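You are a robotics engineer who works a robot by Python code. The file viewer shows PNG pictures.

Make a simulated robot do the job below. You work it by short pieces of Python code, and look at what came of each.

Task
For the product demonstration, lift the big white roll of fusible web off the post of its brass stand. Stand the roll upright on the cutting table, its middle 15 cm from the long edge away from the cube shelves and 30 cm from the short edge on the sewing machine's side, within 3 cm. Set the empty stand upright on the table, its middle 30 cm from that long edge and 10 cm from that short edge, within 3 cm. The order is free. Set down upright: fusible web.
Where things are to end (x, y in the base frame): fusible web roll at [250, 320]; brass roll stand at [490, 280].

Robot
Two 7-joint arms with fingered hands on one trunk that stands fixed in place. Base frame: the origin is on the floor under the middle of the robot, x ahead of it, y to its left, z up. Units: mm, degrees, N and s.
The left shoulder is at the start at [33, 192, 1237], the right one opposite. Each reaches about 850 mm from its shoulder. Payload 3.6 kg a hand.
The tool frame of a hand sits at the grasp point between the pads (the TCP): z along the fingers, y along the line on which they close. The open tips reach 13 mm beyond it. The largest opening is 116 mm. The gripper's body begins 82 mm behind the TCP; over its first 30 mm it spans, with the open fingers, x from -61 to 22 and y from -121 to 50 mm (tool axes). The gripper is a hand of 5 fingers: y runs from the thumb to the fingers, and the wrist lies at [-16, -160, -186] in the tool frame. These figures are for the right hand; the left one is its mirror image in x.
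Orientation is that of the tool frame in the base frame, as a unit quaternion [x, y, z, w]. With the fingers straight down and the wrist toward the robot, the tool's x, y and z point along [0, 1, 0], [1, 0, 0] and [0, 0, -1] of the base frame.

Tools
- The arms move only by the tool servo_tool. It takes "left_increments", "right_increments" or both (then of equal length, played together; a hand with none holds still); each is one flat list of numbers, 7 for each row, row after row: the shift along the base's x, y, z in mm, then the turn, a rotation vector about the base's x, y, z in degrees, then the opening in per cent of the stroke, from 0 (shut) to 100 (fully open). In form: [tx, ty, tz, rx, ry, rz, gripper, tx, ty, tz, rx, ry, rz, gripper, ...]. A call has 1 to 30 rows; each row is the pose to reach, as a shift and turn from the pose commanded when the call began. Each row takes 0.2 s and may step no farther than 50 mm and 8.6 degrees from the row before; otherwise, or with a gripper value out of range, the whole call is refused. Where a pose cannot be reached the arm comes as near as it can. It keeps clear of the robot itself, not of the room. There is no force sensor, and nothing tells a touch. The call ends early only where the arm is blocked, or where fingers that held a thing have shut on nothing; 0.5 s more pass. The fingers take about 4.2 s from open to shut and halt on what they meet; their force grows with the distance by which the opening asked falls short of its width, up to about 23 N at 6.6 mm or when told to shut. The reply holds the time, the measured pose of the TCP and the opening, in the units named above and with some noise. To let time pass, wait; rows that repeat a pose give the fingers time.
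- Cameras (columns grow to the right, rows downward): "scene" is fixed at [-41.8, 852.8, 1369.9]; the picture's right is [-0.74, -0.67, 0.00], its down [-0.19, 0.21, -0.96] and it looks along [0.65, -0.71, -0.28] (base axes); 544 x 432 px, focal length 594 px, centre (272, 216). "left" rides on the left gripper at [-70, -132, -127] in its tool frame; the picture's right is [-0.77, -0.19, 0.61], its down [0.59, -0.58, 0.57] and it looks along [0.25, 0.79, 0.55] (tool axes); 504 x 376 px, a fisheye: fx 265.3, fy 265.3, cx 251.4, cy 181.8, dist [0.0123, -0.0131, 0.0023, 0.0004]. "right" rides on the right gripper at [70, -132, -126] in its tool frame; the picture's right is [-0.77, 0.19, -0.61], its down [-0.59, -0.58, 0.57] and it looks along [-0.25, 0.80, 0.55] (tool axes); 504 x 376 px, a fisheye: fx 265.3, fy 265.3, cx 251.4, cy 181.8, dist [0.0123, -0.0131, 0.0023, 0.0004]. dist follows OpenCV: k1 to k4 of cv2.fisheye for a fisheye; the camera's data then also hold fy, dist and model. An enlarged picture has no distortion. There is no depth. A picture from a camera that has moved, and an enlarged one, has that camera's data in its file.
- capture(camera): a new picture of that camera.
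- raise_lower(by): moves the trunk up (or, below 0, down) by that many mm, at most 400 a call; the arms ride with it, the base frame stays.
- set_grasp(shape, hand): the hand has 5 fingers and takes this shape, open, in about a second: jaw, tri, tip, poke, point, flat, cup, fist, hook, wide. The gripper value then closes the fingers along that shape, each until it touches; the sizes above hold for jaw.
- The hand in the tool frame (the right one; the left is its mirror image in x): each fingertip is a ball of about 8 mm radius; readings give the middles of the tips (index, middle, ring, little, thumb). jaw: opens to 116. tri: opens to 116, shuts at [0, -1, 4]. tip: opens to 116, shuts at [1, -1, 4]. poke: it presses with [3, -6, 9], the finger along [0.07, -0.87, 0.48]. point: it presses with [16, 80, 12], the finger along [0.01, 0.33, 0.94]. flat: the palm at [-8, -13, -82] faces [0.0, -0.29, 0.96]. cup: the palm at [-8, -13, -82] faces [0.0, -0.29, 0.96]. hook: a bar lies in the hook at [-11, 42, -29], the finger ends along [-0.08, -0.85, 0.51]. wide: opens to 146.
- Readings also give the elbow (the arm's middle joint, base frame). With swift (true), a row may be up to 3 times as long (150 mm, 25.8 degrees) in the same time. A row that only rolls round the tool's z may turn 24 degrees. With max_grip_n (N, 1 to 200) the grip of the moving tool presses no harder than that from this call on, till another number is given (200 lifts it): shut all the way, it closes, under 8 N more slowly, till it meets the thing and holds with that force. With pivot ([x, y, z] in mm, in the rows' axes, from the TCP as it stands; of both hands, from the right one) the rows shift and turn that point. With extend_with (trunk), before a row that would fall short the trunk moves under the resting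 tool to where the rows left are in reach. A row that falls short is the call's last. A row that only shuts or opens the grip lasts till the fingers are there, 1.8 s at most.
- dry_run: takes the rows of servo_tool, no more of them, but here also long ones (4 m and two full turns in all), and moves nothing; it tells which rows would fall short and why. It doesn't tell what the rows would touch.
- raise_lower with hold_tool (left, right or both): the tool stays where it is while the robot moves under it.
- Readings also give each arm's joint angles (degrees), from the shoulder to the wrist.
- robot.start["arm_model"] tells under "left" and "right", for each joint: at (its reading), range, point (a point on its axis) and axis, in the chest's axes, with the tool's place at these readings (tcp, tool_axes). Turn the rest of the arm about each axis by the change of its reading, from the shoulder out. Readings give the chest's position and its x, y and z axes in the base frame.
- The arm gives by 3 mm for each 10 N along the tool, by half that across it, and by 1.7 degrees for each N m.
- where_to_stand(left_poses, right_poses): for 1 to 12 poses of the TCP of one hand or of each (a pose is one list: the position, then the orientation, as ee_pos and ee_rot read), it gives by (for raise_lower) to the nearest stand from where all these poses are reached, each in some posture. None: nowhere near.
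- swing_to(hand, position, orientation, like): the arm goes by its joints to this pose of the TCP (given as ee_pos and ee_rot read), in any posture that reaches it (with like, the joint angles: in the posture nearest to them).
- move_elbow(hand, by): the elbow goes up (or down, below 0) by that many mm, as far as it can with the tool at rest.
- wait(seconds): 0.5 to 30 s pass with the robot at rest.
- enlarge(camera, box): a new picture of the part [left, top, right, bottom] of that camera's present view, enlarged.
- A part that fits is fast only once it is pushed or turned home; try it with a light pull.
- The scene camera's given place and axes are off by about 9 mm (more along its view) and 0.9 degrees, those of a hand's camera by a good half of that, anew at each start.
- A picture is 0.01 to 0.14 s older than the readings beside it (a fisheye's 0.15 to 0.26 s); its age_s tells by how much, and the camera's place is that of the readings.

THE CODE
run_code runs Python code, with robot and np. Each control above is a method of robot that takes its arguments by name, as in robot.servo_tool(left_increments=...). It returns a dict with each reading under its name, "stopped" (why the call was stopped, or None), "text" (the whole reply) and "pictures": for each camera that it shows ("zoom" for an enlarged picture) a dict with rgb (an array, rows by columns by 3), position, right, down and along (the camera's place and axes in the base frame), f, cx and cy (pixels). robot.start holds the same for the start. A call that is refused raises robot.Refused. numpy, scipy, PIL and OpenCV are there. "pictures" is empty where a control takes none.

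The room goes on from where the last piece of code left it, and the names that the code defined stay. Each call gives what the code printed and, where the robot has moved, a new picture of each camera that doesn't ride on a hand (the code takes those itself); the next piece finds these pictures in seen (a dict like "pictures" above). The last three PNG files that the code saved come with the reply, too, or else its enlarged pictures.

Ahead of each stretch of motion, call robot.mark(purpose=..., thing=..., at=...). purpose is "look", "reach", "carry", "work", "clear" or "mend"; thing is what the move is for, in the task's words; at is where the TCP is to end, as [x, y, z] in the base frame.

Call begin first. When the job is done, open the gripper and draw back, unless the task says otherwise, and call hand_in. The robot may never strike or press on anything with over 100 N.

Request:
begin()

```text
The code runs in /workdir/runs/start0.
t: 0.0
left_ee_pos: [336.0, 369.0, 1272.4]
left_ee_rot: [0.707, 0.707, 0.0, 0.0]
left_opening: 116.0
left_shape: jaw
left_fingertips: [[-9.1, 66.3, 4.9], [10.2, 65.8, 5.3], [27.5, 65.3, -0.1], [44.0, 65.4, -20.1], [-0.6, -67.1, 4.5]]
left_joint angles: [-14.3, 86.4, 72.5, 125.7, 96.1, -94.9, 30.6]
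left_elbow: [21.3, 507.8, 1245.9]
right_ee_pos: [553.5, 66.3, 1193.2]
right_ee_rot: [0.707, 0.708, -0.001, 0.0]
right_opening: 116.0
right_shape: jaw
right_fingertips: [[8.8, 65.9, 5.6], [-9.9, 66.3, 5.1], [-27.3, 66.2, -0.1], [-44.0, 65.4, -19.8], [0.0, -66.3, 4.1]]
right_joint angles: [101.8, 35.8, -64.9, 101.5, -123.3, 94.6, -96.6]
right_elbow: [357.1, -233.0, 1331.0]
trunk travel left (down, up): [-429.0, 333.0]
chest position: [18.7, 0.4, 1237.1]
chest axes: [[0.9981, 0.0004, -0.0617], [-0.0004, 1.0, -0.0003], [0.0617, 0.0004, 0.9981]]
at 0 s; pictures: scene
```

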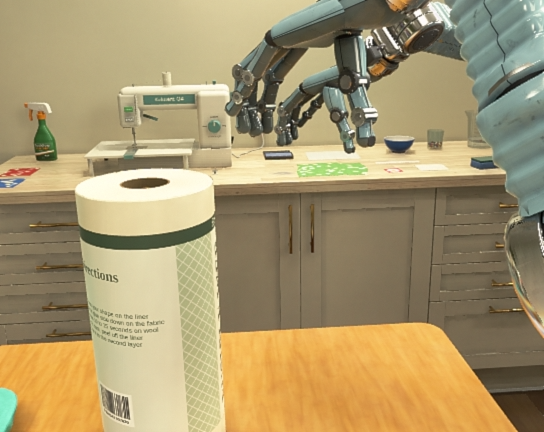

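```python
from PIL import Image
import json
print(robot.start.keys())
print(robot.start['arm_model'])
for c in ['scene','left','right']:
    r=robot.capture(camera=c)
    p=r['pictures'][c]
    print(c,{k:v for k,v in p.items() if k!='rgb'})
    Image.fromarray(p['rgb']).resize((p['rgb'].shape[1]*2,p['rgb'].shape[0]*2),Image.LANCZOS).save(f'{c}0.png')
    globals()['P0_'+c]=p
```

```text
dict_keys(['stopped', 'text', 't', 'left_ee_pos', 'left_ee_rot', 'left_opening', 'left_shape', 'left_fingertips', 'left_joint angles', 'left_elbow', 'right_ee_pos', 'right_ee_rot', 'right_opening', 'right_shape', 'right_fingertips', 'right_joint angles', 'right_elbow', 'trunk travel left (down, up)', 'chest position', 'chest axes', 'pictures', 'arm_model'])
{'left': {'at': [-14.29, 86.4, 72.52, 125.67, 96.11, -94.94, 30.57], 'range': [[-66.0, 170.0], [-23.0, 147.0], [-147.0, 147.0], [2.0, 144.0], [-164.0, 164.0], [-115.0, 115.0], [-172.0, 172.0]], 'point': [[19.7, 124.2, 0.2], [14.7, 192.0, 0.8], [6.5, 285.1, -4.1], [2.3, 505.0, 9.5], [51.8, 483.3, 89.6], [143.1, 384.0, 231.5], [186.2, 384.0, 197.3]], 'axis': [[0.0001, -0.9552, -0.2958], [0.9691, 0.073, -0.2355], [0.0876, -0.9948, 0.0521], [0.8552, 0.0483, -0.5161], [-0.4661, 0.5072, -0.7249], [-0.3164, -0.8607, -0.3988], [-0.783, -0.0003, 0.6221]], 'slides': [False, False, False, False, False, False, False], 'tcp': [314.4, 367.9, 55.4], 'tool_axes': [[0.0001, 1.0, 0.0006], [0.9981, -0.0001, 0.0616], [0.0616, 0.0006, -0.9981]]}, 'right': {'at': [101.75, 35.8, -64.87, 101.48, -123.28, 94.62, -96.63], 'range': [[-66.0, 170.0], [-23.0, 147.0], [-147.0, 147.0], [2.0, 144.0], [-164.0, 164.0], [-115.0, 115.0], [-172.0, 172.0]], 'point': [[19.7, -125.0, 0.1], [39.4, -185.9, 23.2], [126.2, -209.1, 49.3], [334.6, -235.2, 116.0], [362.9, -145.5,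 138.1], [364.4, 48.4, 165.7], [407.4, 48.5, 131.4]], 'axis': [[-0.0001, -0.9554, 0.2952], [0.2039, -0.289, -0.9354], [0.9278, -0.2479, 0.2788], [-0.3173, -0.131, 0.9392], [0.0076, 0.99, 0.1407], [-0.6187, 0.1152, -0.7771], [0.7824, 0.0011, -0.6228]], 'slides': [False, False, False, False, False, False, False], 'tcp': [535.5, 64.9, -10.6], 'tool_axes': [[-0.0011, 1.0, 0.0005], [0.9982, 0.0011, 0.0607], [0.0607, 0.0005, -0.9982]]}}
scene {'position': array([ -41.8,  852.8, 1369.9]), 'right': array([-0.7409, -0.6717,  0.    ]), 'down': array([-0.1868,  0.2061, -0.9605]), 'along': array([ 0.6452, -0.7116, -0.2781]), 'f': 593.5, 'cx': 272.0, 'cy': 216.0, 'age_s': 0.098}
left {'position': array([ 204.4,  298.2, 1399.4]), 'right': array([-0.1874, -0.7699, -0.61  ]), 'down': array([-0.577 ,  0.5889, -0.566 ]), 'along': array([ 0.7949,  0.246 , -0.5546]), 'f': 265.3, 'cx': 251.4, 'cy': 181.8, 'fy': 265.3, 'dist': array([ 0.0123, -0.0131,  0.0023,  0.0004]), 'model': 'fisheye', 'age_s': 0.231}
right {'position': array([ 419.7,  135.8, 1320.2]), 'right': array([ 0.1895, -0.7687,  0.6108]), 'down': array([-0.5767, -0.5906, -0.5644]), 'along': array([ 0.7947, -0.2453, -0.5552]), 'f': 265.3, 'cx': 251.4, 'cy': 181.8, 'fy': 265.3, 'dist': array([ 0.0123, -0.0131,  0.0023,  0.0004]), 'model': 'fisheye', 'age_s': 0.219}
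at 0 s; pictures: scene0.png, left0.png, right0.png
```

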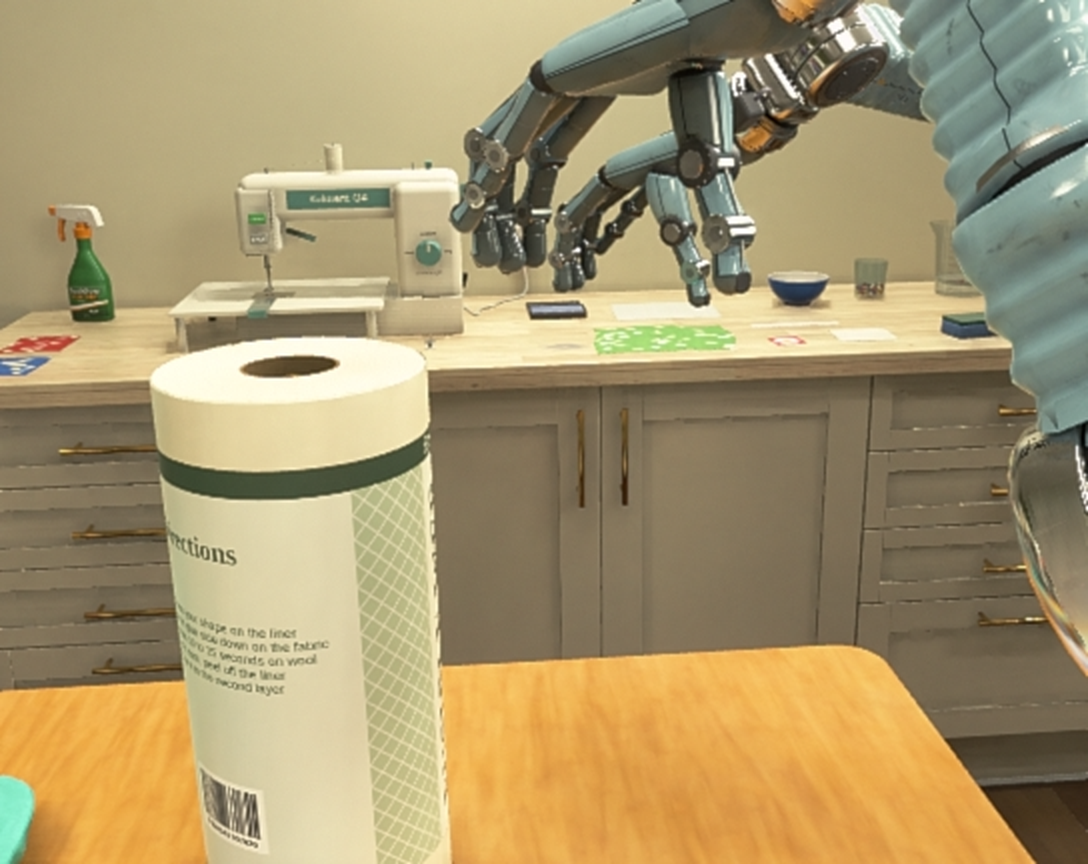

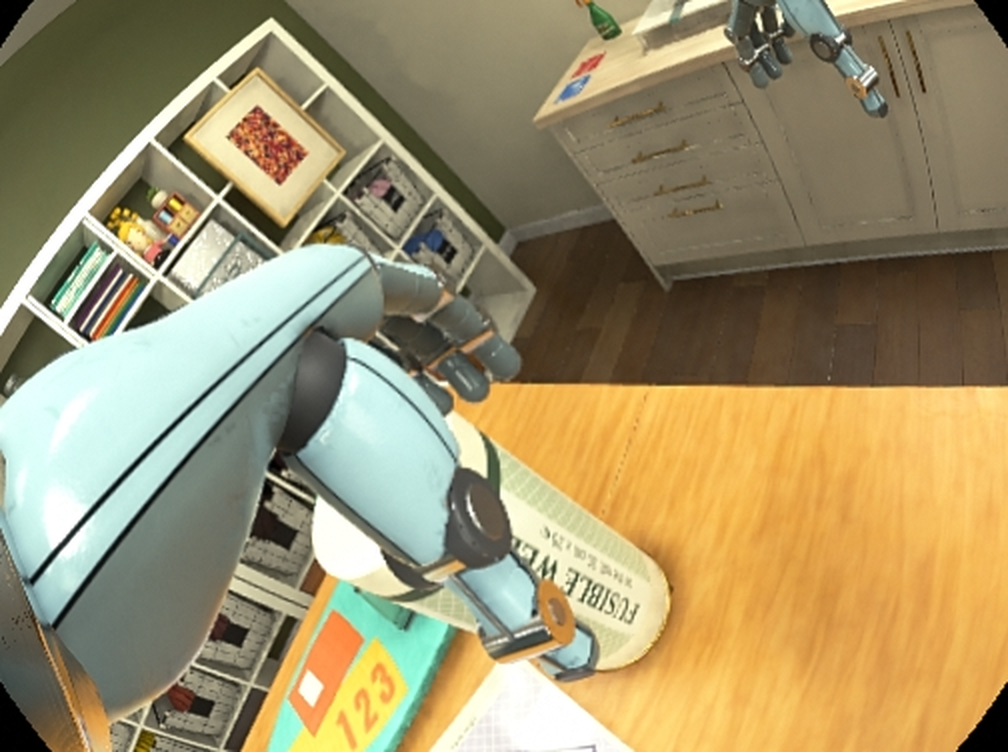

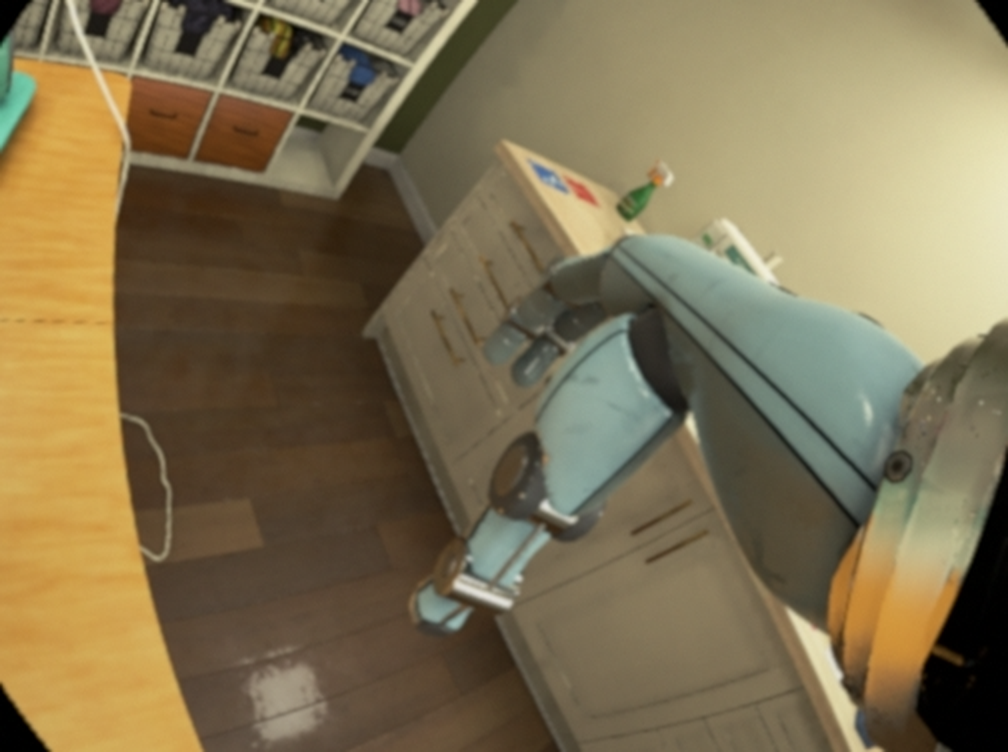

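```python
import cv2
from scipy.spatial.transform import Rotation as R
def ray(p,u,v):
    if p.get('model')=='fisheye':
        K=np.array([[p['f'],0,p['cx']],[0,p['fy'],p['cy']],[0,0,1]])
        x=(u-p['cx'])/p['f'];y=(v-p['cy'])/p['fy']
        td=np.hypot(x,y);k=p['dist'];t=td
        for i in range(20):
            t=td/(1+k[0]*t**2+k[1]*t**4+k[2]*t**6+k[3]*t**8)
        d=np.array([x/td*np.sin(t),y/td*np.sin(t),np.cos(t)])
    else:
        d=np.array([(u-p['cx'])/p['f'],(v-p['cy'])/p['f'],1.])
    w=d[0]*p['right']+d[1]*p['down']+d[2]*p['along']
    return w/np.linalg.norm(w)
def proj(p,X):
    X=np.atleast_2d(X)-p['position']
    x=X@p['right'];y=X@p['down'];z=X@p['along']
    if p.get('model')=='fisheye':
        r=np.hypot(x,y);t=np.arctan2(r,z);k=p['dist']
        td=t*(1+k[0]*t**2+k[1]*t**4+k[2]*t**6+k[3]*t**8)
        return np.c_[p['cx']+p['f']*td*x/r,p['cy']+p['fy']*td*y/r]
    return np.c_[p['cx']+p['f']*x/z,p['cy']+p['f']*y/z]
def atz(p,u,v,z):
    d=ray(p,u,v);return p['position']+d*(z-p['position'][2])/d[2]
def tri(obs):
    A=np.zeros((3,3));b=np.zeros(3)
    for p,u,v in obs:
        d=ray(p,u,v);M=np.eye(3)-np.outer(d,d);A+=M;b+=M@p['position']
    X=np.linalg.solve(A,b)
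    return X,[np.linalg.norm(np.cross(X-p['position'],ray(p,u,v))) for p,u,v in obs]
def save(p,name,s=1):
    im=Image.fromarray(p['rgb'])
    if s!=1: im=im.resize((im.width*s,im.height*s),Image.LANCZOS)
    im.save(name)
def zoom(c,box,name):
    r=robot.enlarge(camera=c,box=box);p=r['pictures']['zoom'];save(p,name)
    print(name,p['rgb'].shape,{k:v for k,v in p.items() if k!='rgb'})
    return p
Z1=zoom('scene',[50,140,250,290],'z1.png')
Z2=zoom('left',[130,180,370,376],'z2.png')
Z3=zoom('left',[270,250,370,350],'z3.png')
```

```text
z1.png (432, 544, 3) {'position': array([ -41.8,  852.8, 1369.9]), 'right': array([-0.7409, -0.6717,  0.    ]), 'down': array([-0.1868,  0.2061, -0.9605]), 'along': array([ 0.6452, -0.7116, -0.2781]), 'f': 1614.2, 'cx': 603.8, 'cy': 218.7, 'age_s': 0.098}
z2.png (504, 504, 3) {'position': array([ 204.4,  298.2, 1399.4]), 'right': array([-0.1874, -0.7699, -0.61  ]), 'down': array([-0.577 ,  0.5889, -0.566 ]), 'along': array([ 0.7949,  0.246 , -0.5546]), 'f': 414.5, 'cx': 255.3, 'cy': 48.9, 'age_s': 0.231}
z3.png (504, 504, 3) {'position': array([ 204.4,  298.2, 1399.4]), 'right': array([-0.1874, -0.7699, -0.61  ]), 'down': array([-0.577 ,  0.5889, -0.566 ]), 'along': array([ 0.7949,  0.246 , -0.5546]), 'f': 942.7, 'cx': -47.1, 'cy': -248.3, 'age_s': 0.231}
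at 0 s; pictures: z1.png, z2.png, z3.png
```

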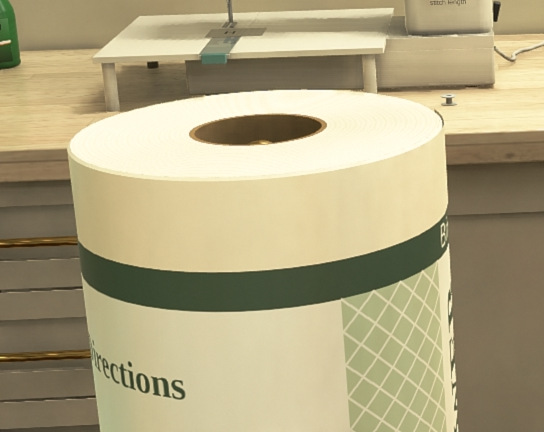

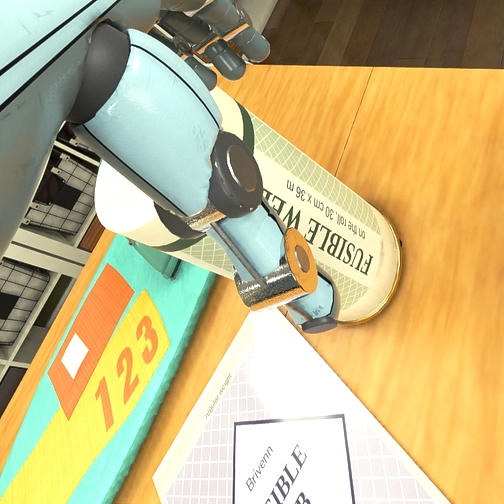

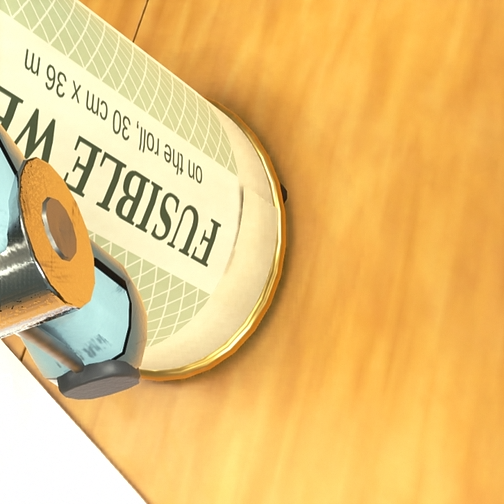

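```python
from scipy.optimize import least_squares
sil=[(Z1,68,152),(Z1,80,270),(Z1,97,425),(Z1,444,125),(Z1,450,260),(Z1,457,425),(P0_scene,225.5,425),(P0_scene,103,425),
     (Z2,250,110),(Z2,320,163),(Z2,378,208),(Z3,100,18),(Z3,200,93),(Z2,160,250),(Z2,230,279)]
top=[(Z1,68,152),(Z1,130,177),(Z1,220,181),(Z1,330,170),(Z1,400,152),(Z1,444,122),(Z1,300,90),(Z1,200,96),(Z1,110,117),(Z1,380,96)]
def res(q):
    x,y,r,zt=q;out=[]
    for p,u,v in sil:
        d=ray(p,u,v);n=np.array([-d[1],d[0]]);n/=np.linalg.norm(n)
        out.append(abs(n@(np.array([x,y])-p['position'][:2]))-r)
    for p,u,v in top:
        X=atz(p,u,v,zt);out.append(0.3*(np.hypot(X[0]-x,X[1]-y)-r))
    return out
s=least_squares(res,[400,500,55,1200]);print(s.x,np.round(s.fun,1))
x,y,r,zt=s.x
# bottom rim
for u,v in [(276,215),(270,280),(230,340),(170,368),(245,135)]:
    for z in [900,920,940,960]:
        X=atz(Z3,u,v,z);print(z,round(np.hypot(X[0]-x,X[1]-y),1),end=' | ')
    print()
for u,v in [(189,135),(328,124),(258,113),(258,146)]:
    print(atz(Z1,u,v,zt))
```

```text
[ 453.69708558  496.93269374   70.84732982 1232.33002577] [ 0.7  0.5 -0.4 -3.6 -2.8 -1.8  2.7 -5.4  0.2  1.8  2.6 -0.8  0.6  2.1
  2.7  0.6  2.   1.6 -0.1 -1.6 -1.   1.1  0.9 -0.6  0.1]
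900 77.0 | 920 85.7 | 940 94.7 | 960 103.8 | 
900 79.1 | 920 88.7 | 940 98.3 | 960 107.9 | 
900 77.7 | 920 86.5 | 940 95.5 | 960 104.7 | 
900 75.0 | 920 80.9 | 940 87.8 | 960 95.5 | 
900 72.6 | 920 77.2 | 940 83.2 | 960 90.2 | 
[ 467.55839304  521.56524894 1232.33002577]
[ 443.80267154  475.03372081 1232.33002577]
[ 479.92436754  481.26667065 1232.33002577]
[ 434.06375227  514.8003268  1232.33002577]
at 0 s; pictures: none, as the robot has not moved
```

```python
Z4=zoom('scene',[215,60,395,170],'z4.png')
Z5=zoom('left',[350,0,460,80],'z5.png')
Z6=zoom('scene',[105,155,195,215],'z6.png')
```

```text
z4.png (432, 544, 3) {'position': array([ -41.8,  852.8, 1369.9]), 'right': array([-0.7409, -0.6717,  0.    ]), 'down': array([-0.1868,  0.2061, -0.9605]), 'along': array([ 0.6452, -0.7116, -0.2781]), 'f': 1793.6, 'cx': 172.3, 'cy': 521.2, 'age_s': 0.098}
z5.png (504, 504, 3) {'position': array([ 204.4,  298.2, 1399.4]), 'right': array([-0.1874, -0.7699, -0.61  ]), 'down': array([-0.577 ,  0.5889, -0.566 ]), 'along': array([ 0.7949,  0.246 , -0.5546]), 'f': 573.5, 'cx': -235.6, 'cy': 695.4, 'age_s': 0.231}
z6.png (432, 544, 3) {'position': array([ -41.8,  852.8, 1369.9]), 'right': array([-0.7409, -0.6717,  0.    ]), 'down': array([-0.1868,  0.2061, -0.9605]), 'along': array([ 0.6452, -0.7116, -0.2781]), 'f': 3587.1, 'cx': 1009.4, 'cy': 403.4, 'age_s': 0.098}
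at 0 s; pictures: z4.png, z5.png, z6.png
```

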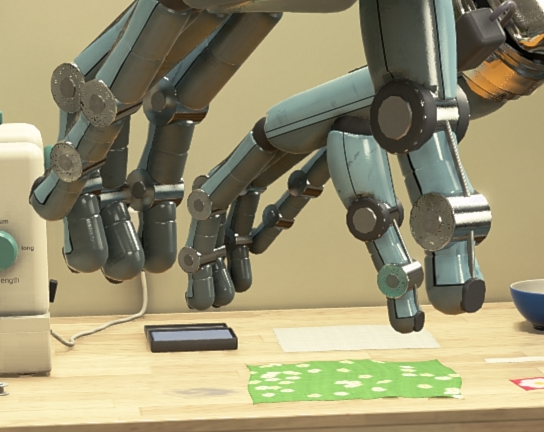

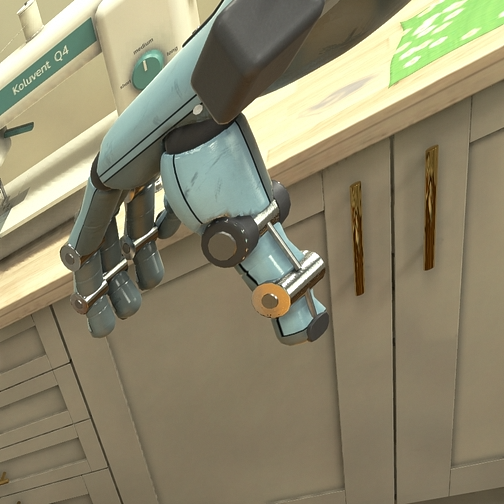

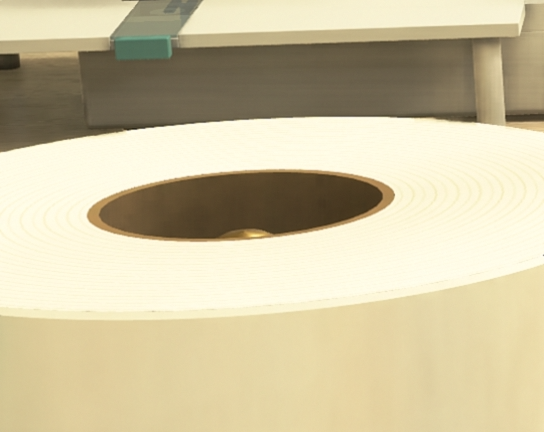

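```python
from PIL import ImageDraw
S=robot.start
def tips(S,h):
    Rm=R.from_quat(S[h+'_ee_rot']);return np.array(S[h+'_ee_pos'])+Rm.apply(np.array(S[h+'_fingertips']))
def overlay(p,pts,name,s=2,rad=None,lines=None):
    im=Image.fromarray(p['rgb']);im=im.resize((im.width*s,im.height*s),Image.LANCZOS);d=ImageDraw.Draw(im)
    if pts is not None:
      for X in pts:
        u,v=proj(p,X)[0]*s
        rr=2 if rad is None else rad*p['f']/((X-p['position'])@p['along'])*s
        d.ellipse([u-abs(rr),v-abs(rr),u+abs(rr),v+abs(rr)],outline='red')
    for L in lines or []:
        q=proj(p,L)*s;d.line([tuple(a) for a in q],fill='blue')
    im.save(name)
T=np.r_[tips(S,'left'),tips(S,'right')]
overlay(Z4,T,'o1.png',rad=8);overlay(Z5,T,'o2.png',rad=8);overlay(Z2,T,'o3.png',rad=8)
print(proj(Z4,T),proj(Z5,T[5:]),proj(Z2,T[:5]))
```

```text
[[177.81540869 288.99976936]
 [143.28014892 296.29172392]
 [110.99407365 287.00915504]
 [ 77.03701585 234.74563052]
 [469.9377011  333.86627173]
 [228.78077469 332.25644883]
 [249.08616206 327.06284748]
 [268.24197825 314.46046933]
 [287.58088133 278.00552624]
 [429.52052706 356.47944933]] [[ 90.49612306 328.91540842]
 [115.00969095 307.53408122]
 [137.0561533  280.34548516]
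 [154.49954073 230.28980604]
 [276.46502134 330.64554535]] [[248.33044832  43.50400522]
 [224.40185317  63.28400224]
 [197.23608902  75.48426835]
 [153.26660919  73.42150213]
 [296.55575918 279.05692399]]
at 0 s; pictures: o1.png, o2.png, o3.png
```

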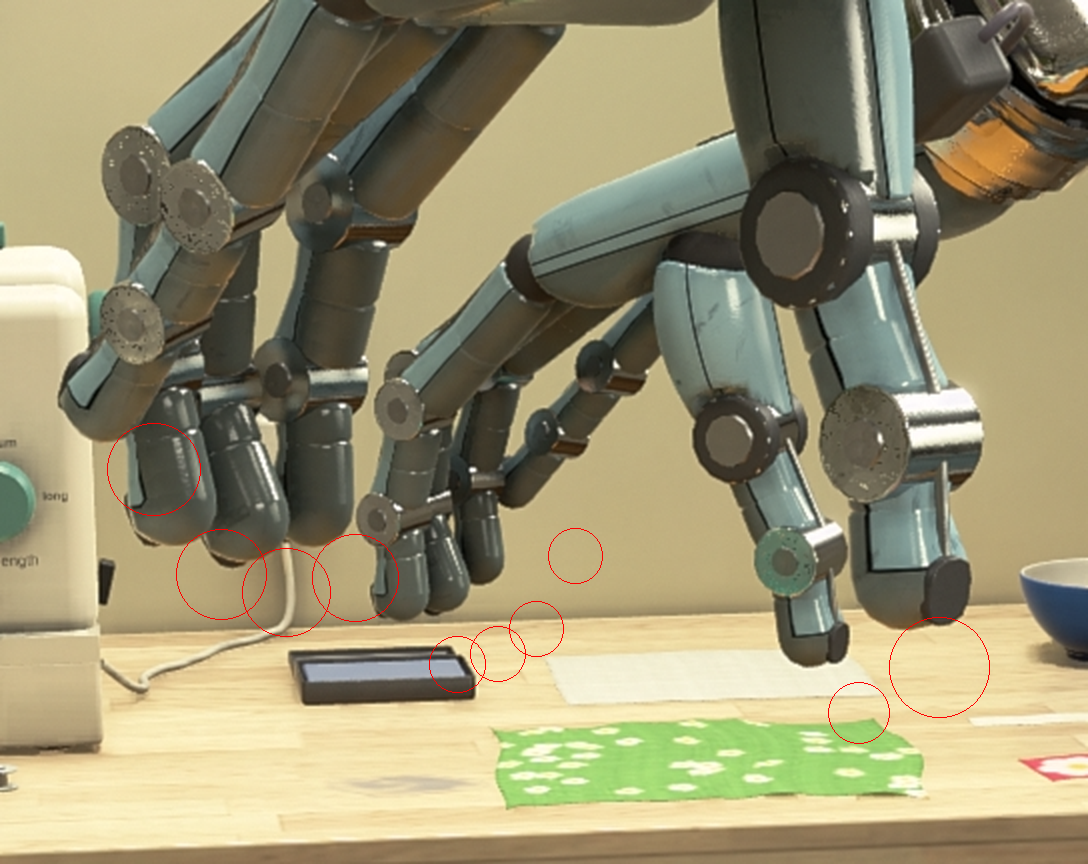

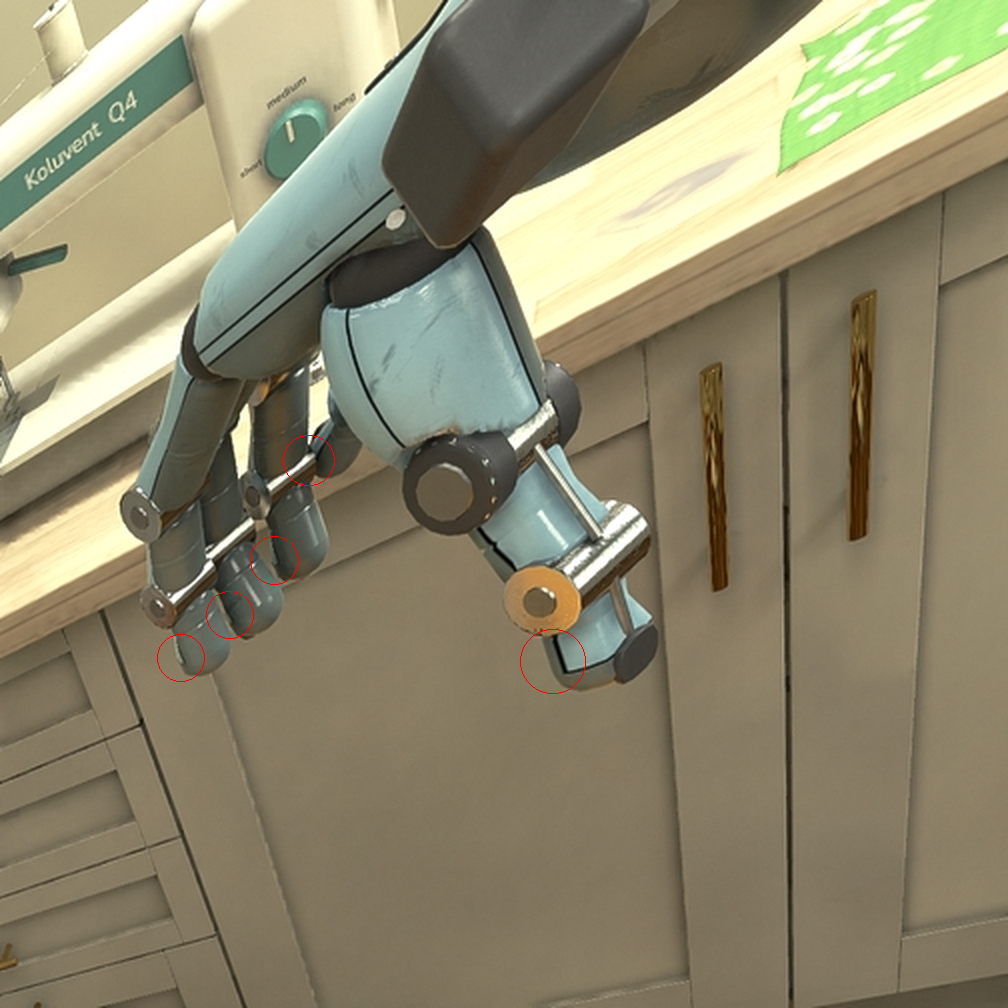

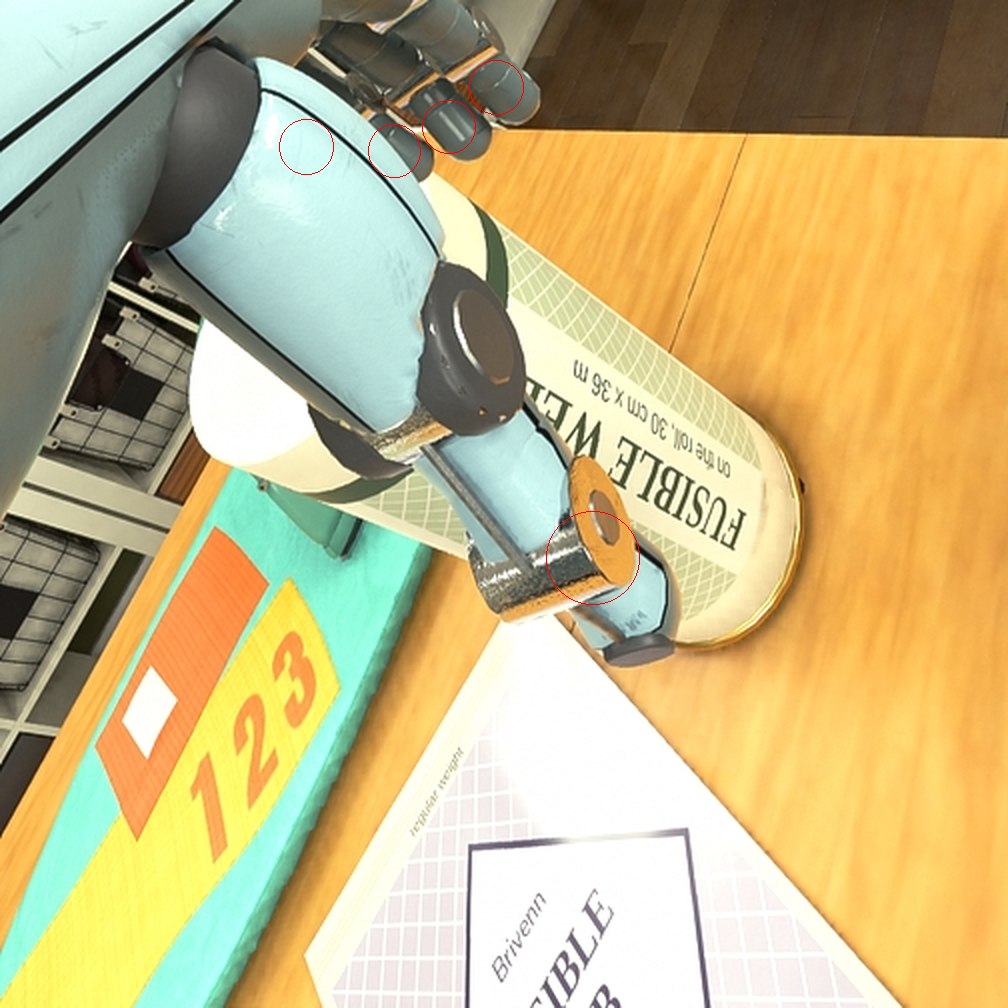

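```python
def zoom(c,box,name,s=2):
    r=robot.enlarge(camera=c,box=box);p=r['pictures']['zoom'];save(p,name,s);p['cam']=c;p['S']={k:v for k,v in r.items() if k!='pictures'}
    return p
Z7=zoom('scene',[150,60,400,260],'z7.png')
Z8=zoom('scene',[0,90,230,290],'z8.png')
Z9=zoom('left',[260,0,390,130],'z9.png')
```

```text
at 0 s; pictures: z7.png, z8.png, z9.png
```

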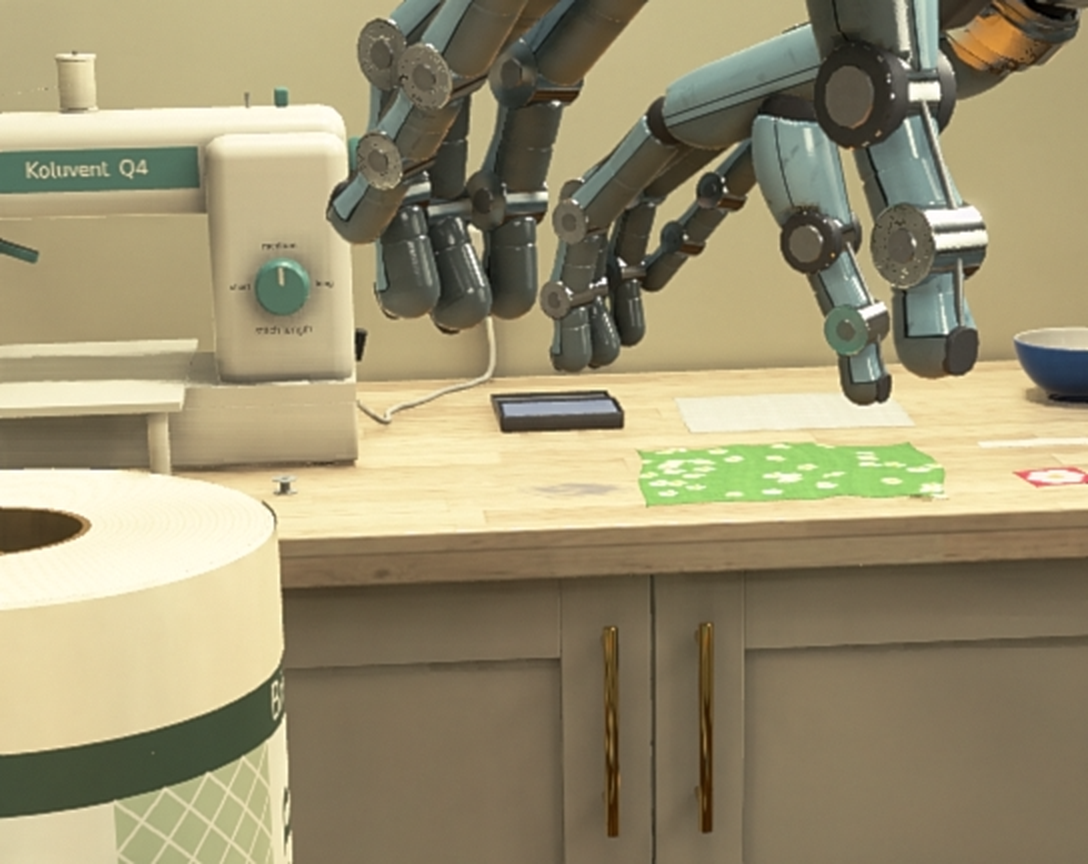

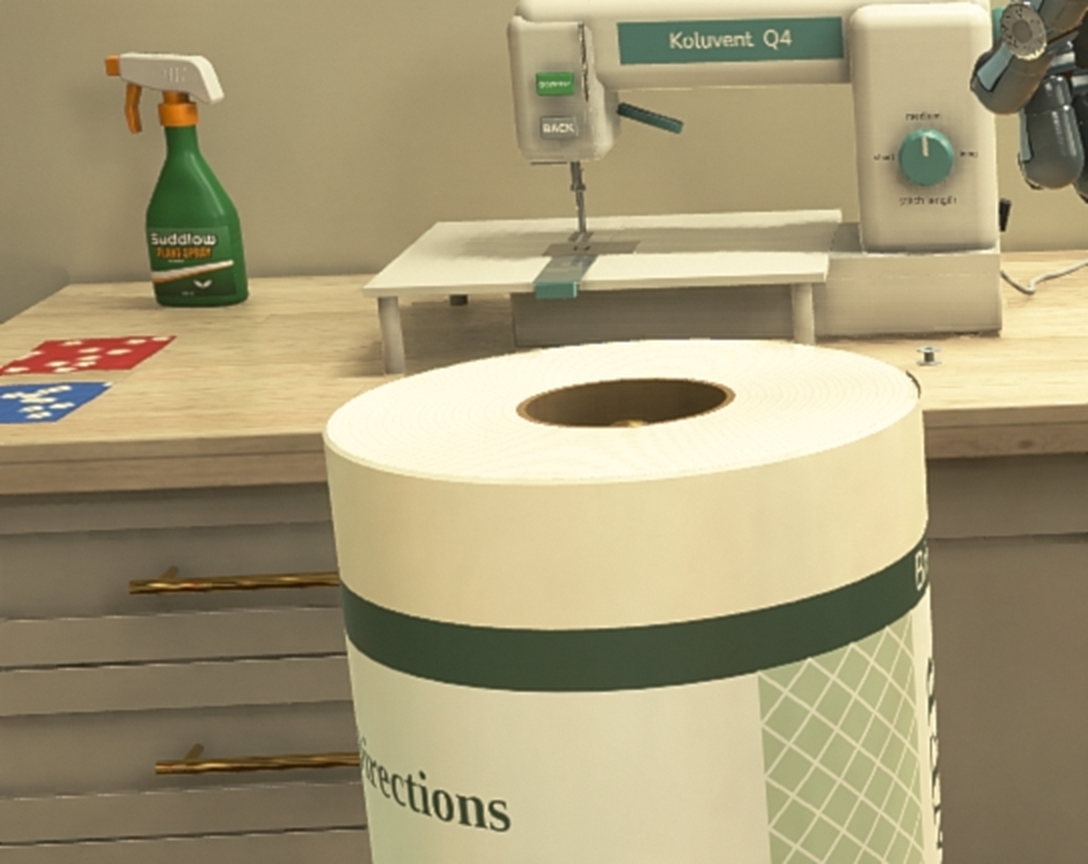

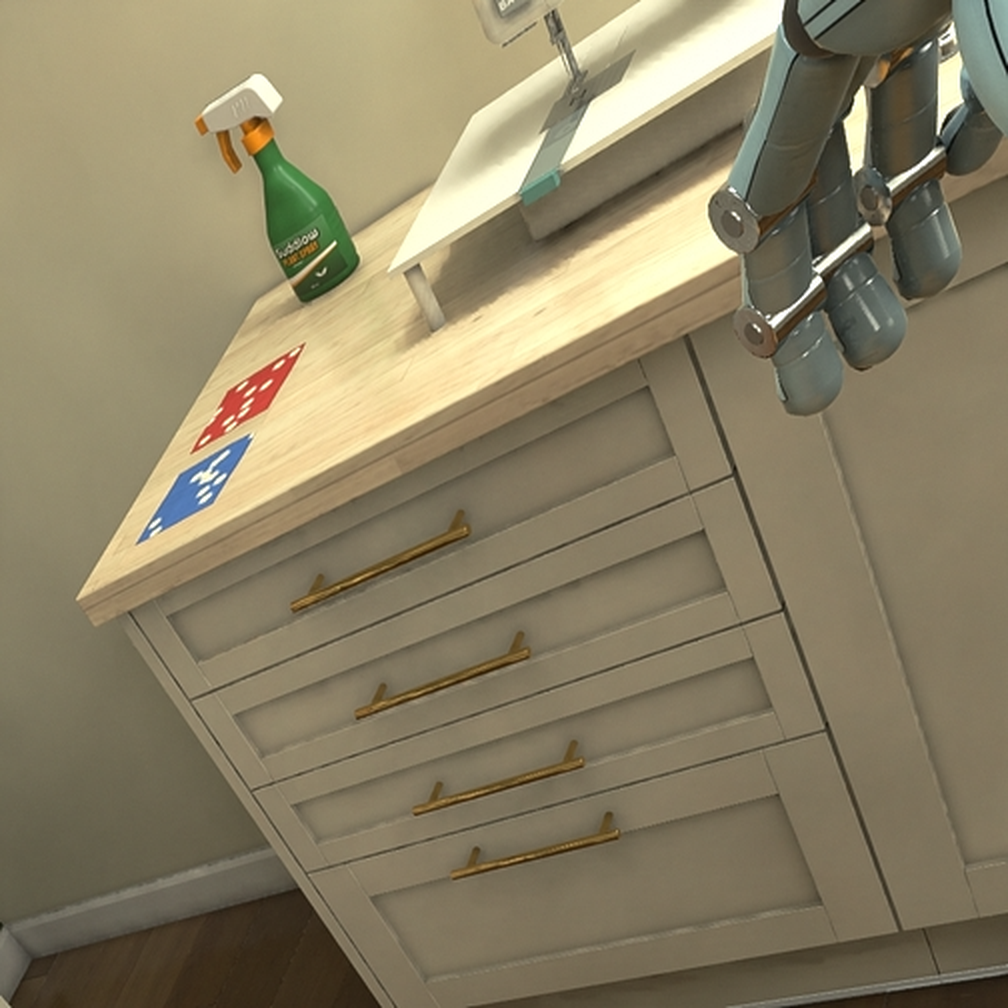

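```python
for z in (Z1,Z4,Z6,P0_scene): z['cam']='scene'
for z in (Z2,Z3,Z5,P0_left): z['cam']='left'
P0_right['cam']='right'
COR={c:np.zeros(6) for c in ['scene','left','right']}
def cor(p,C=None):
    c=(C or COR)[p['cam']];q=dict(p)
    M=np.c_[p['right'],p['down'],p['along']]
    q['position']=p['position']+M@c[:3]
    M2=M@R.from_rotvec(np.radians(c[3:])).as_matrix()
    q['right'],q['down'],q['along']=M2.T
    return q
TL=tips(S,'left');TR=tips(S,'right')
h=lambda p,u,v:(p,u/2,v/2)
known=[(h(Z4,319,513),TL[0]),(h(Z4,251,526),TL[1]),(h(Z4,178,507),TL[2]),(h(Z4,103,402),TL[3]),(h(Z4,897,585),TL[4]),
(h(Z4,403,596),TR[0]),(h(Z4,445,590),TR[1]),(h(Z4,481,563),TR[2]),(h(Z4,520,487),TR[3]),(h(Z4,804,640),TR[4]),
(h(Z5,205,650),TR[0]),(h(Z5,256,611),TR[1]),(h(Z5,302,553),TR[2]),(h(Z5,337,450),TR[3]),(h(Z5,586,655),TR[4]),
(h(Z2,511,98),TL[0]),(h(Z2,464,134),TL[1]),(h(Z2,408,157),TL[2])]
common=[[h(Z7,611,628),h(Z5,710,366)],[h(Z7,613,835),h(Z5,720,589)],[h(Z7,706,624),h(Z5,865,293)],[h(Z7,707,831),h(Z5,858,539)],
[h(Z7,648,506),h(Z5,778,175)],[h(Z7,281,275),h(Z5,291,131)],[h(Z7,200,187),h(Z5,193,82)],
[h(Z8,131,587),h(Z9,293,607)],[h(Z8,156,768),h(Z9,357,714)],[h(Z8,176,336),h(Z9,305,344)],[h(Z8,113,381),h(Z9,252,434)],[h(Z8,364,290),h(Z9,388,269)],[h(Z8,107,66),h(Z9,197,127)],[h(Z8,437,223),h(Z9,473,114)],
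[h(Z4,784,561),h(Z5,541,602)],[h(Z4,729,439),h(Z5,442,491)],[h(Z4,397,409),h(Z5,139,516)],[h(Z4,378,518),h(Z5,157,607)]]
def resB(q):
    C={'scene':q[0:6],'left':q[6:12],'right':np.zeros(6)};out=[]
    out+=list(q[0:3]/np.array([6,6,10]))+list(q[3:6]/0.6)+list(q[6:9]/np.array([3.5,3.5,6]))+list(q[9:12]/0.35)
    for (p,u,v),X in known:
        pc=cor(p,C);d=ray(pc,u,v);out+=list(np.cross(X-pc['position'],d)/1.2)
    for obs in common:
        (p1,u1,v1),(p2,u2,v2)=obs;a=cor(p1,C);b=cor(p2,C)
        X,e=tri([(a,u1,v1),(b,u2,v2)])
        n=np.cross(ray(a,u1,v1),ray(b,u2,v2));n/=np.linalg.norm(n)
        out.append(n@(a['position']-b['position'])/(np.linalg.norm(X-a['position'])*0.001))
    x,y,r,zt=q[12:16]
    for p,u,v in sil:
        p=cor(p,C);d=ray(p,u,v);n=np.array([-d[1],d[0]]);n/=np.linalg.norm(n)
        out.append((abs(n@(np.array([x,y])-p['position'][:2]))-r)/1.0)
    for p,u,v in top:
        X=atz(cor(p,C),u,v,zt);out.append(0.4*(np.hypot(X[0]-x,X[1]-y)-r))
    return np.array(out)
sil=[h(Z8,324,440),h(Z8,340,580),h(Z8,370,850),h(Z8,921,400),h(Z8,928,535),h(Z8,942,850),h(P0_scene,451,850),h(P0_scene,205,850),
     h(Z2,510,230),h(Z2,670,352),h(Z2,740,406),(Z3,100,18),(Z3,200,93),h(Z2,330,505),h(Z2,460,557)]
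s=least_squares(resB,np.r_[np.zeros(12),453,497,70,1230],loss='soft_l1');print(np.round(s.x,2));print(np.round(s.fun,1))
J=s.jac;print(np.round(np.sqrt(np.diag(np.linalg.inv(J.T@J))),2))
COR['scene']=s.x[:6];COR['left']=s.x[6:12]
x,y,r,zt=s.x[12:]
for u,v in [(276,215),(270,280),(230,340),(170,368),(245,135)]:
    for z in [880,900,920,940]:
        X=atz(cor(Z3),u,v,z);print(z,round(np.hypot(X[0]-x,X[1]-y),1),end=' | ')
    print()
for z in [860,880,900,920]:
    print(z,[np.round(atz(cor(P0_scene),u/2,v/2,z)[:2]) for u,v in [(10,690),(460,665),(820,646),(900,680),(1000,855)]],[np.round(atz(cor(Z2),u/2,v/2,z)[:2]) for u,v in [(520,130),(745,134),(1000,139)]])
```

```text
[-4.66000e+00  2.15000e+00 -1.41000e+00 -9.10000e-01  9.60000e-01
  1.33000e+00 -3.80000e+00 -2.66000e+00  4.07000e+00 -9.00000e-02
 -2.40000e-01  7.00000e-02  4.49910e+02  4.95350e+02  6.96600e+01
  1.22313e+03]
[-0.8  0.4 -0.1 -1.5  1.6  2.2 -1.1 -0.8  0.7 -0.3 -0.7  0.2  0.3  0.5
 -1.5 -0.1  0.3 -1.5 -0.1 -0.1 -0.3 -0.2 -0.3  0.5 -0.  -0.   0.  -0.3
 -0.3  0.2  0.6  0.5 -0.2  0.4  0.3  0.2 -0.   0.  -0.3  0.6  0.2  0.6
 -0.4 -0.6 -0.1  0.2  0.4 -0.  -0.1  0.1 -0.3 -0.2 -0.3 -0.1  0.1 -0.6
  0.8  0.4  0.4  0.8  0.  -0.1 -0.1  0.1 -0.6 -0.3 -1.   0.2 -0.5  0.1
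 -0.1  0.6  0.5  0.2  0.3  0.4  0.3 -1.2 -0.5 -0.3  0.8  0.1  0.6  0.5
 -0.3 -0.2  0.3 -0.1  0.  -0.2  0.7 -0.1 -0.5  0.5  0.7 -1.   0.1 -0.1
 -0.  -0.   0.5  0.5 -0.1 -0.6  0.   0.1  0.9 -0.1 -0.8]
[1.67 1.41 4.28 0.09 0.11 0.16 1.02 1.   1.68 0.16 0.18 0.11 1.55 1.15
 0.5  0.86]
880 58.5 | 900 66.3 | 920 74.7 | 940 83.5 | 
880 57.2 | 900 66.8 | 920 76.5 | 940 86.1 | 
880 58.1 | 900 66.2 | 920 74.7 | 940 83.6 | 
880 64.0 | 900 67.1 | 920 71.8 | 940 77.8 | 
880 66.6 | 900 67.7 | 920 70.7 | 940 75.4 | 
860 [array([919., 472.]), array([647., 193.]), array([416., -40.]), array([333., -27.]), array([179., 153.])] [array([926., 546.]), array([727., 343.]), array([587., 201.])]
880 [array([881., 487.]), array([620., 219.]), array([398.,  -5.]), array([318.,   8.]), array([170., 181.])] [array([900., 537.]), array([708., 341.]), array([573., 204.])]
900 [array([844., 502.]), array([593., 245.]), array([381.,  31.]), array([304.,  43.]), array([162., 209.])] [array([873., 528.]), array([688., 340.]), array([559., 208.])]
920 [array([806., 517.]), array([566., 271.]), array([363.,  66.]), array([289.,  78.]), array([153., 236.])] [array([847., 519.]), array([669., 338.]), array([545., 212.])]
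at 0 s; pictures: none, as the robot has not moved
```

```python
np.set_printoptions(suppress=True,precision=2,linewidth=160)
RC=np.array([450,495.3]);ZT=1223
def dirv(a): a=np.radians(a);return np.array([np.cos(a),np.sin(a),0])
def side(a,hand):
    z=dirv(a);x=np.array([0,0,-1.]) if hand=='left' else np.array([0,0,1.])
    return R.from_matrix(np.c_[x,np.cross(z,x),z])
def pose(P,Rm): return [float(v) for v in P]+[float(v) for v in Rm.as_quat()]
# two flat hands: palm normal (0,-.29,.96); contact at y~40
cen=np.array([0,40,-66])+70*np.array([0,-.29,.96])
for n in [110,125,140,155]:
    Rr=side(n+17,'right');
    print(n,Rr.apply([0,-.29,.96]))
    for C in ([450,495,1070],[450,495,1390],[250,320,1050]):
        P=np.array(C)-Rr.apply(cen)
        try:
            r=robot.where_to_stand(right_poses=[pose(P,Rr)]);print('  ',C,r['text'][:200])
        except Exception as e: print(e)
```

```text
110 [-0.81  0.59  0.  ]
   [450, 495, 1070] by: -300.0
   [450, 495, 1390] by: 0.0
   [250, 320, 1050] by: 0.0
125 [-0.94  0.36  0.  ]
   [450, 495, 1070] by: -300.0
   [450, 495, 1390] by: None
   [250, 320, 1050] by: 0.0
140 [-1.    0.11  0.  ]
   [450, 495, 1070] by: None
   [450, 495, 1390] by: None
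   [250, 320, 1050] by: 0.0
155 [-0.99 -0.15  0.  ]
   [450, 495, 1070] by: None
   [450, 495, 1390] by: None
   [250, 320, 1050] by: -100.0
at 0 s; pictures: scene
```

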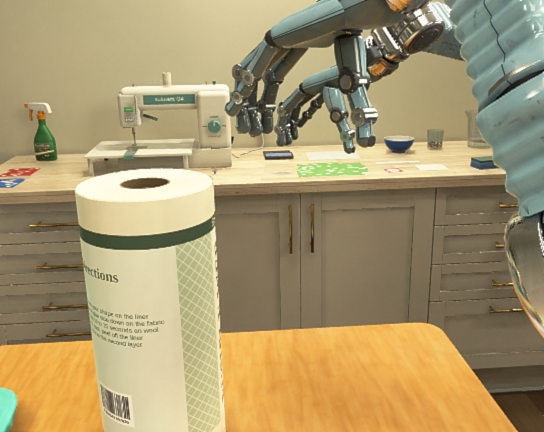

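```python
AM=S['arm_model']
def fk(hand,q,chest=None,full=False):
    m=AM[hand];Rm=np.eye(3);t=np.zeros(3);pts=[]
    for i in range(7):
        p=np.array(m['point'][i]);a=np.array(m['axis'][i]);a=a/np.linalg.norm(a)
        pts.append(Rm@p+t)
        Ri=R.from_rotvec(a*np.radians(q[i]-m['at'][i])).as_matrix()
        t=t+Rm@(p-Ri@p);Rm=Rm@Ri
    P=Rm@np.array(m['tcp'])+t;O=Rm@np.array(m['tool_axes']).T
    cp,ca=chest or (np.array(S['chest position']),np.array(S['chest axes']))
    P=cp+ca.T@P;O=ca.T@O
    if full: return P,O,np.array([cp+ca.T@p for p in pts])
    return P,O
def ik(hand,P,Rm,q0,chest=None,w=0.02):
    rg=np.array(AM[hand]['range']);mid=rg.mean(1);half=(rg[:,1]-rg[:,0])/2
    def f(q):
        p,O=fk(hand,q,chest)
        return np.r_[p-P,np.degrees((R.from_matrix(O)*Rm.inv()).as_rotvec())*3,w*0.3*(q-q0),w*100*((q-mid)/half)**4]
    s=least_squares(f,np.clip(q0,rg[:,0]+.1,rg[:,1]-.1),bounds=(rg[:,0],rg[:,1]))
    return s.x,np.linalg.norm(s.fun[:6])
qL=np.array(S['left_joint angles']);qR=np.array(S['right_joint angles'])
print(fk('left',qL,full=True))
for n in [100,115,130]:
    Rr=side(n-17,'right')
    for C in ([450,495,1100],[450,495,1420],[250,320,1080]):
        P=np.array(C)-Rr.apply(cen)
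        r=robot.where_to_stand(right_poses=[pose(P,Rr)]);print(n,C,r['text'][:30],*ik('right',P,Rr,qR))
for a in [20,0,-20,-40,-60]:
    for C in ([450,495,1160],[450,495,1480],[250,320,1140]):
        q,e=ik('left',np.array(C),side(a,'left'),qL);print(a,C,q,round(e,1),fk('left',q,full=True)[2][3])
```

```text
(array([ 335.87,  368.29, 1272.78]), array([[-0.,  1.,  0.],
       [ 1.,  0.,  0.],
       [ 0.,  0., -1.]]), array([[  38.33,  124.61, 1236.05],
       [  33.34,  192.41, 1236.93],
       [  24.81,  285.5 , 1232.52],
       [  21.37,  505.4 , 1246.29],
       [  75.76,  483.71, 1323.15],
       [ 175.73,  384.42, 1459.08],
       [ 216.65,  384.42, 1422.29]]))
100 [450, 495, 1100] by: None [ 116.33  -23.   -105.92   61.08 -164.     59.26   35.01] 29.209114507339656
100 [450, 495, 1420] by: None [ 145.11  -10.15  -87.17   51.96 -134.92   51.53    9.37] 0.02622209351915775
100 [250, 320, 1080] by: None [ 118.81  -23.   -103.06  114.32 -164.    113.78   48.23] 15.566852232136732
115 [450, 495, 1100] by: None [  54.72  -23.    -44.22   57.63 -164.     13.04  -82.18] 47.83616719748641
115 [450, 495, 1420] by: None [ 135.78   -0.71  -84.05   62.35 -147.98   37.85   10.79] 0.042485802295055795
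115 [250, 320, 1080] by: None [ -44.19  -19.52  -67.27  118.61 -164.     24.84 -150.23] 0.11396147172825201
130 [450, 495, 1100] by: -300.0 [  56.59  -23.    -46.28   55.   -164.      9.42  -79.11] 4.237513003219555
130 [450, 495, 1420] by: 100.0 [ 114.83   -1.28  -59.77   60.49 -144.46   25.8   -29.34] 0.05426900508027044
130 [250, 320, 1080] by: -100.0 [ -15.75  -12.53  -58.46  121.67 -159.74   38.21 -128.47] 0.0753119067159419
20 [450, 495, 1160] [ 14.51   7.95  18.9  128.56 -56.88 -70.13 124.48] 0.0 [129.49 239.94 938.8 ]
20 [450, 495, 1480] [ 107.91   99.77  -71.36  119.76   25.34 -115.    163.52] 0.1 [ 127.66  468.24 1374.68]
20 [250, 320, 1140] [-49.06 -23.    18.09 144.   164.   -14.79 -70.01] 123.3 [-156.5    58.16 1023.87]
0 [450, 495, 1160] [  5.98  10.38  30.85 135.85 -21.53 -57.53 110.09] 0.0 [ 79.22 262.17 932.95]
0 [450, 495, 1480] [ 29.81  92.5   22.73 121.84  27.47 -98.31 143.32] 0.0 [ 108.34  496.43 1280.6 ]
0 [250, 320, 1140] [-54.04 -23.    13.75 144.   164.   -19.11 -67.63] 82.6 [-170.23   51.64 1040.33]
-20 [450, 495, 1160] [  1.36  15.38  45.49 132.34  22.91 -50.26  87.79] 0.0 [ 48.47 295.2  940.08]
-20 [450, 495, 1480] [ 13.51  83.16  48.61 117.85  43.64 -79.32 125.63] 0.0 [  86.09  502.63 1225.28]
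-20 [250, 320, 1140] [-57.29 -11.08  17.74 144.   164.   -20.73 -54.46] 64.7 [-210.09  107.47 1052.04]
-40 [450, 495, 1160] [ -0.95  24.87  53.69 119.11  64.69 -51.27  63.07] 0.0 [ 33.28 345.18 962.39]
-40 [450, 495, 1480] [  3.62  81.26  59.63 105.29  71.12 -62.52 103.61] 0.0 [  60.    504.45 1213.26]
-40 [250, 320, 1140] [-63.95  17.35  31.99 144.   164.   -20.58 -27.41] 36.6 [-257.05  251.74 1117.41]
-60 [450, 495, 1160] [  1.25  35.95  55.38  99.23  95.04 -62.67  41.03] 0.0 [ 46.85 395.05 996.97]
-60 [450, 495, 1480] [ 12.12  81.98  54.64  85.76 100.08 -64.67  73.93] 0.0 [  81.37  502.97 1219.54]
-60 [250, 320, 1140] [-43.18   7.    57.03 144.   116.82 -51.51  32.9 ] 0.3 [-190.8   231.49 1018.37]
at 0 s; pictures: scene
```

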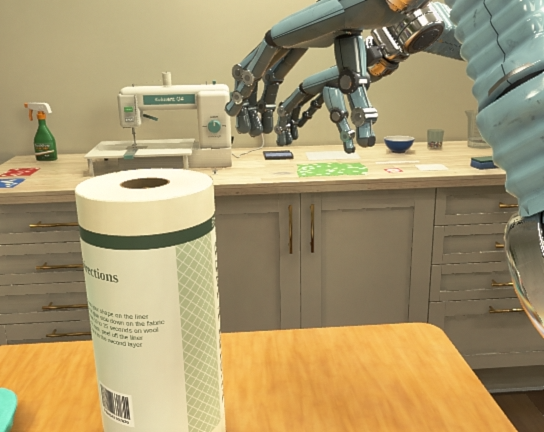

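```python
robot.mark(purpose='reach',thing='fusible web roll',at=[450,495,1160])
r=robot.set_grasp(shape='wide',hand='left');print(r['text'])
Z10=zoom('scene',[190,0,410,175],'z10.png')
r=robot.capture(camera='left');save(r['pictures']['left'],'l1.png',2)
```

```text
t: 0.9
left_ee_pos: [336.2, 368.8, 1272.4]
left_ee_rot: [0.707, 0.707, 0.0, 0.0]
left_opening: 141.5
left_shape: wide
left_fingertips: [[-8.9, 80.2, -3.9], [9.5, 79.9, -5.3], [27.5, 81.2, -8.6], [43.3, 74.1, -28.1], [0.2, -79.9, -3.0]]
left_joint angles: [-14.3, 86.4, 72.5, 125.7, 96.1, -94.9, 30.6]
left_elbow: [21.3, 504.3, 1246.3]
right_ee_pos: [553.5, 66.0, 1193.2]
right_ee_rot: [0.707, 0.707, -0.001, 0.0]
right_opening: 116.0
right_shape: jaw
right_fingertips: [[8.8, 65.9, 5.6], [-9.9, 66.3, 5.1], [-27.3, 66.2, -0.1], [-44.0, 65.4, -19.8], [0.0, -66.3, 4.1]]
right_joint angles: [101.7, 35.8, -64.9, 101.5, -123.3, 94.6, -96.6]
right_elbow: [357.1, -233.0, 1331.0]
trunk travel left (down, up): [-429.0, 333.0]
chest position: [18.8, 0.4, 1237.1]
chest axes: [[0.9981, -0.0002, -0.0617], [0.0001, 1.0, -0.0003], [0.0617, 0.0003, 0.9981]]
at 1 s; pictures: scene, z10.png, l1.png
```

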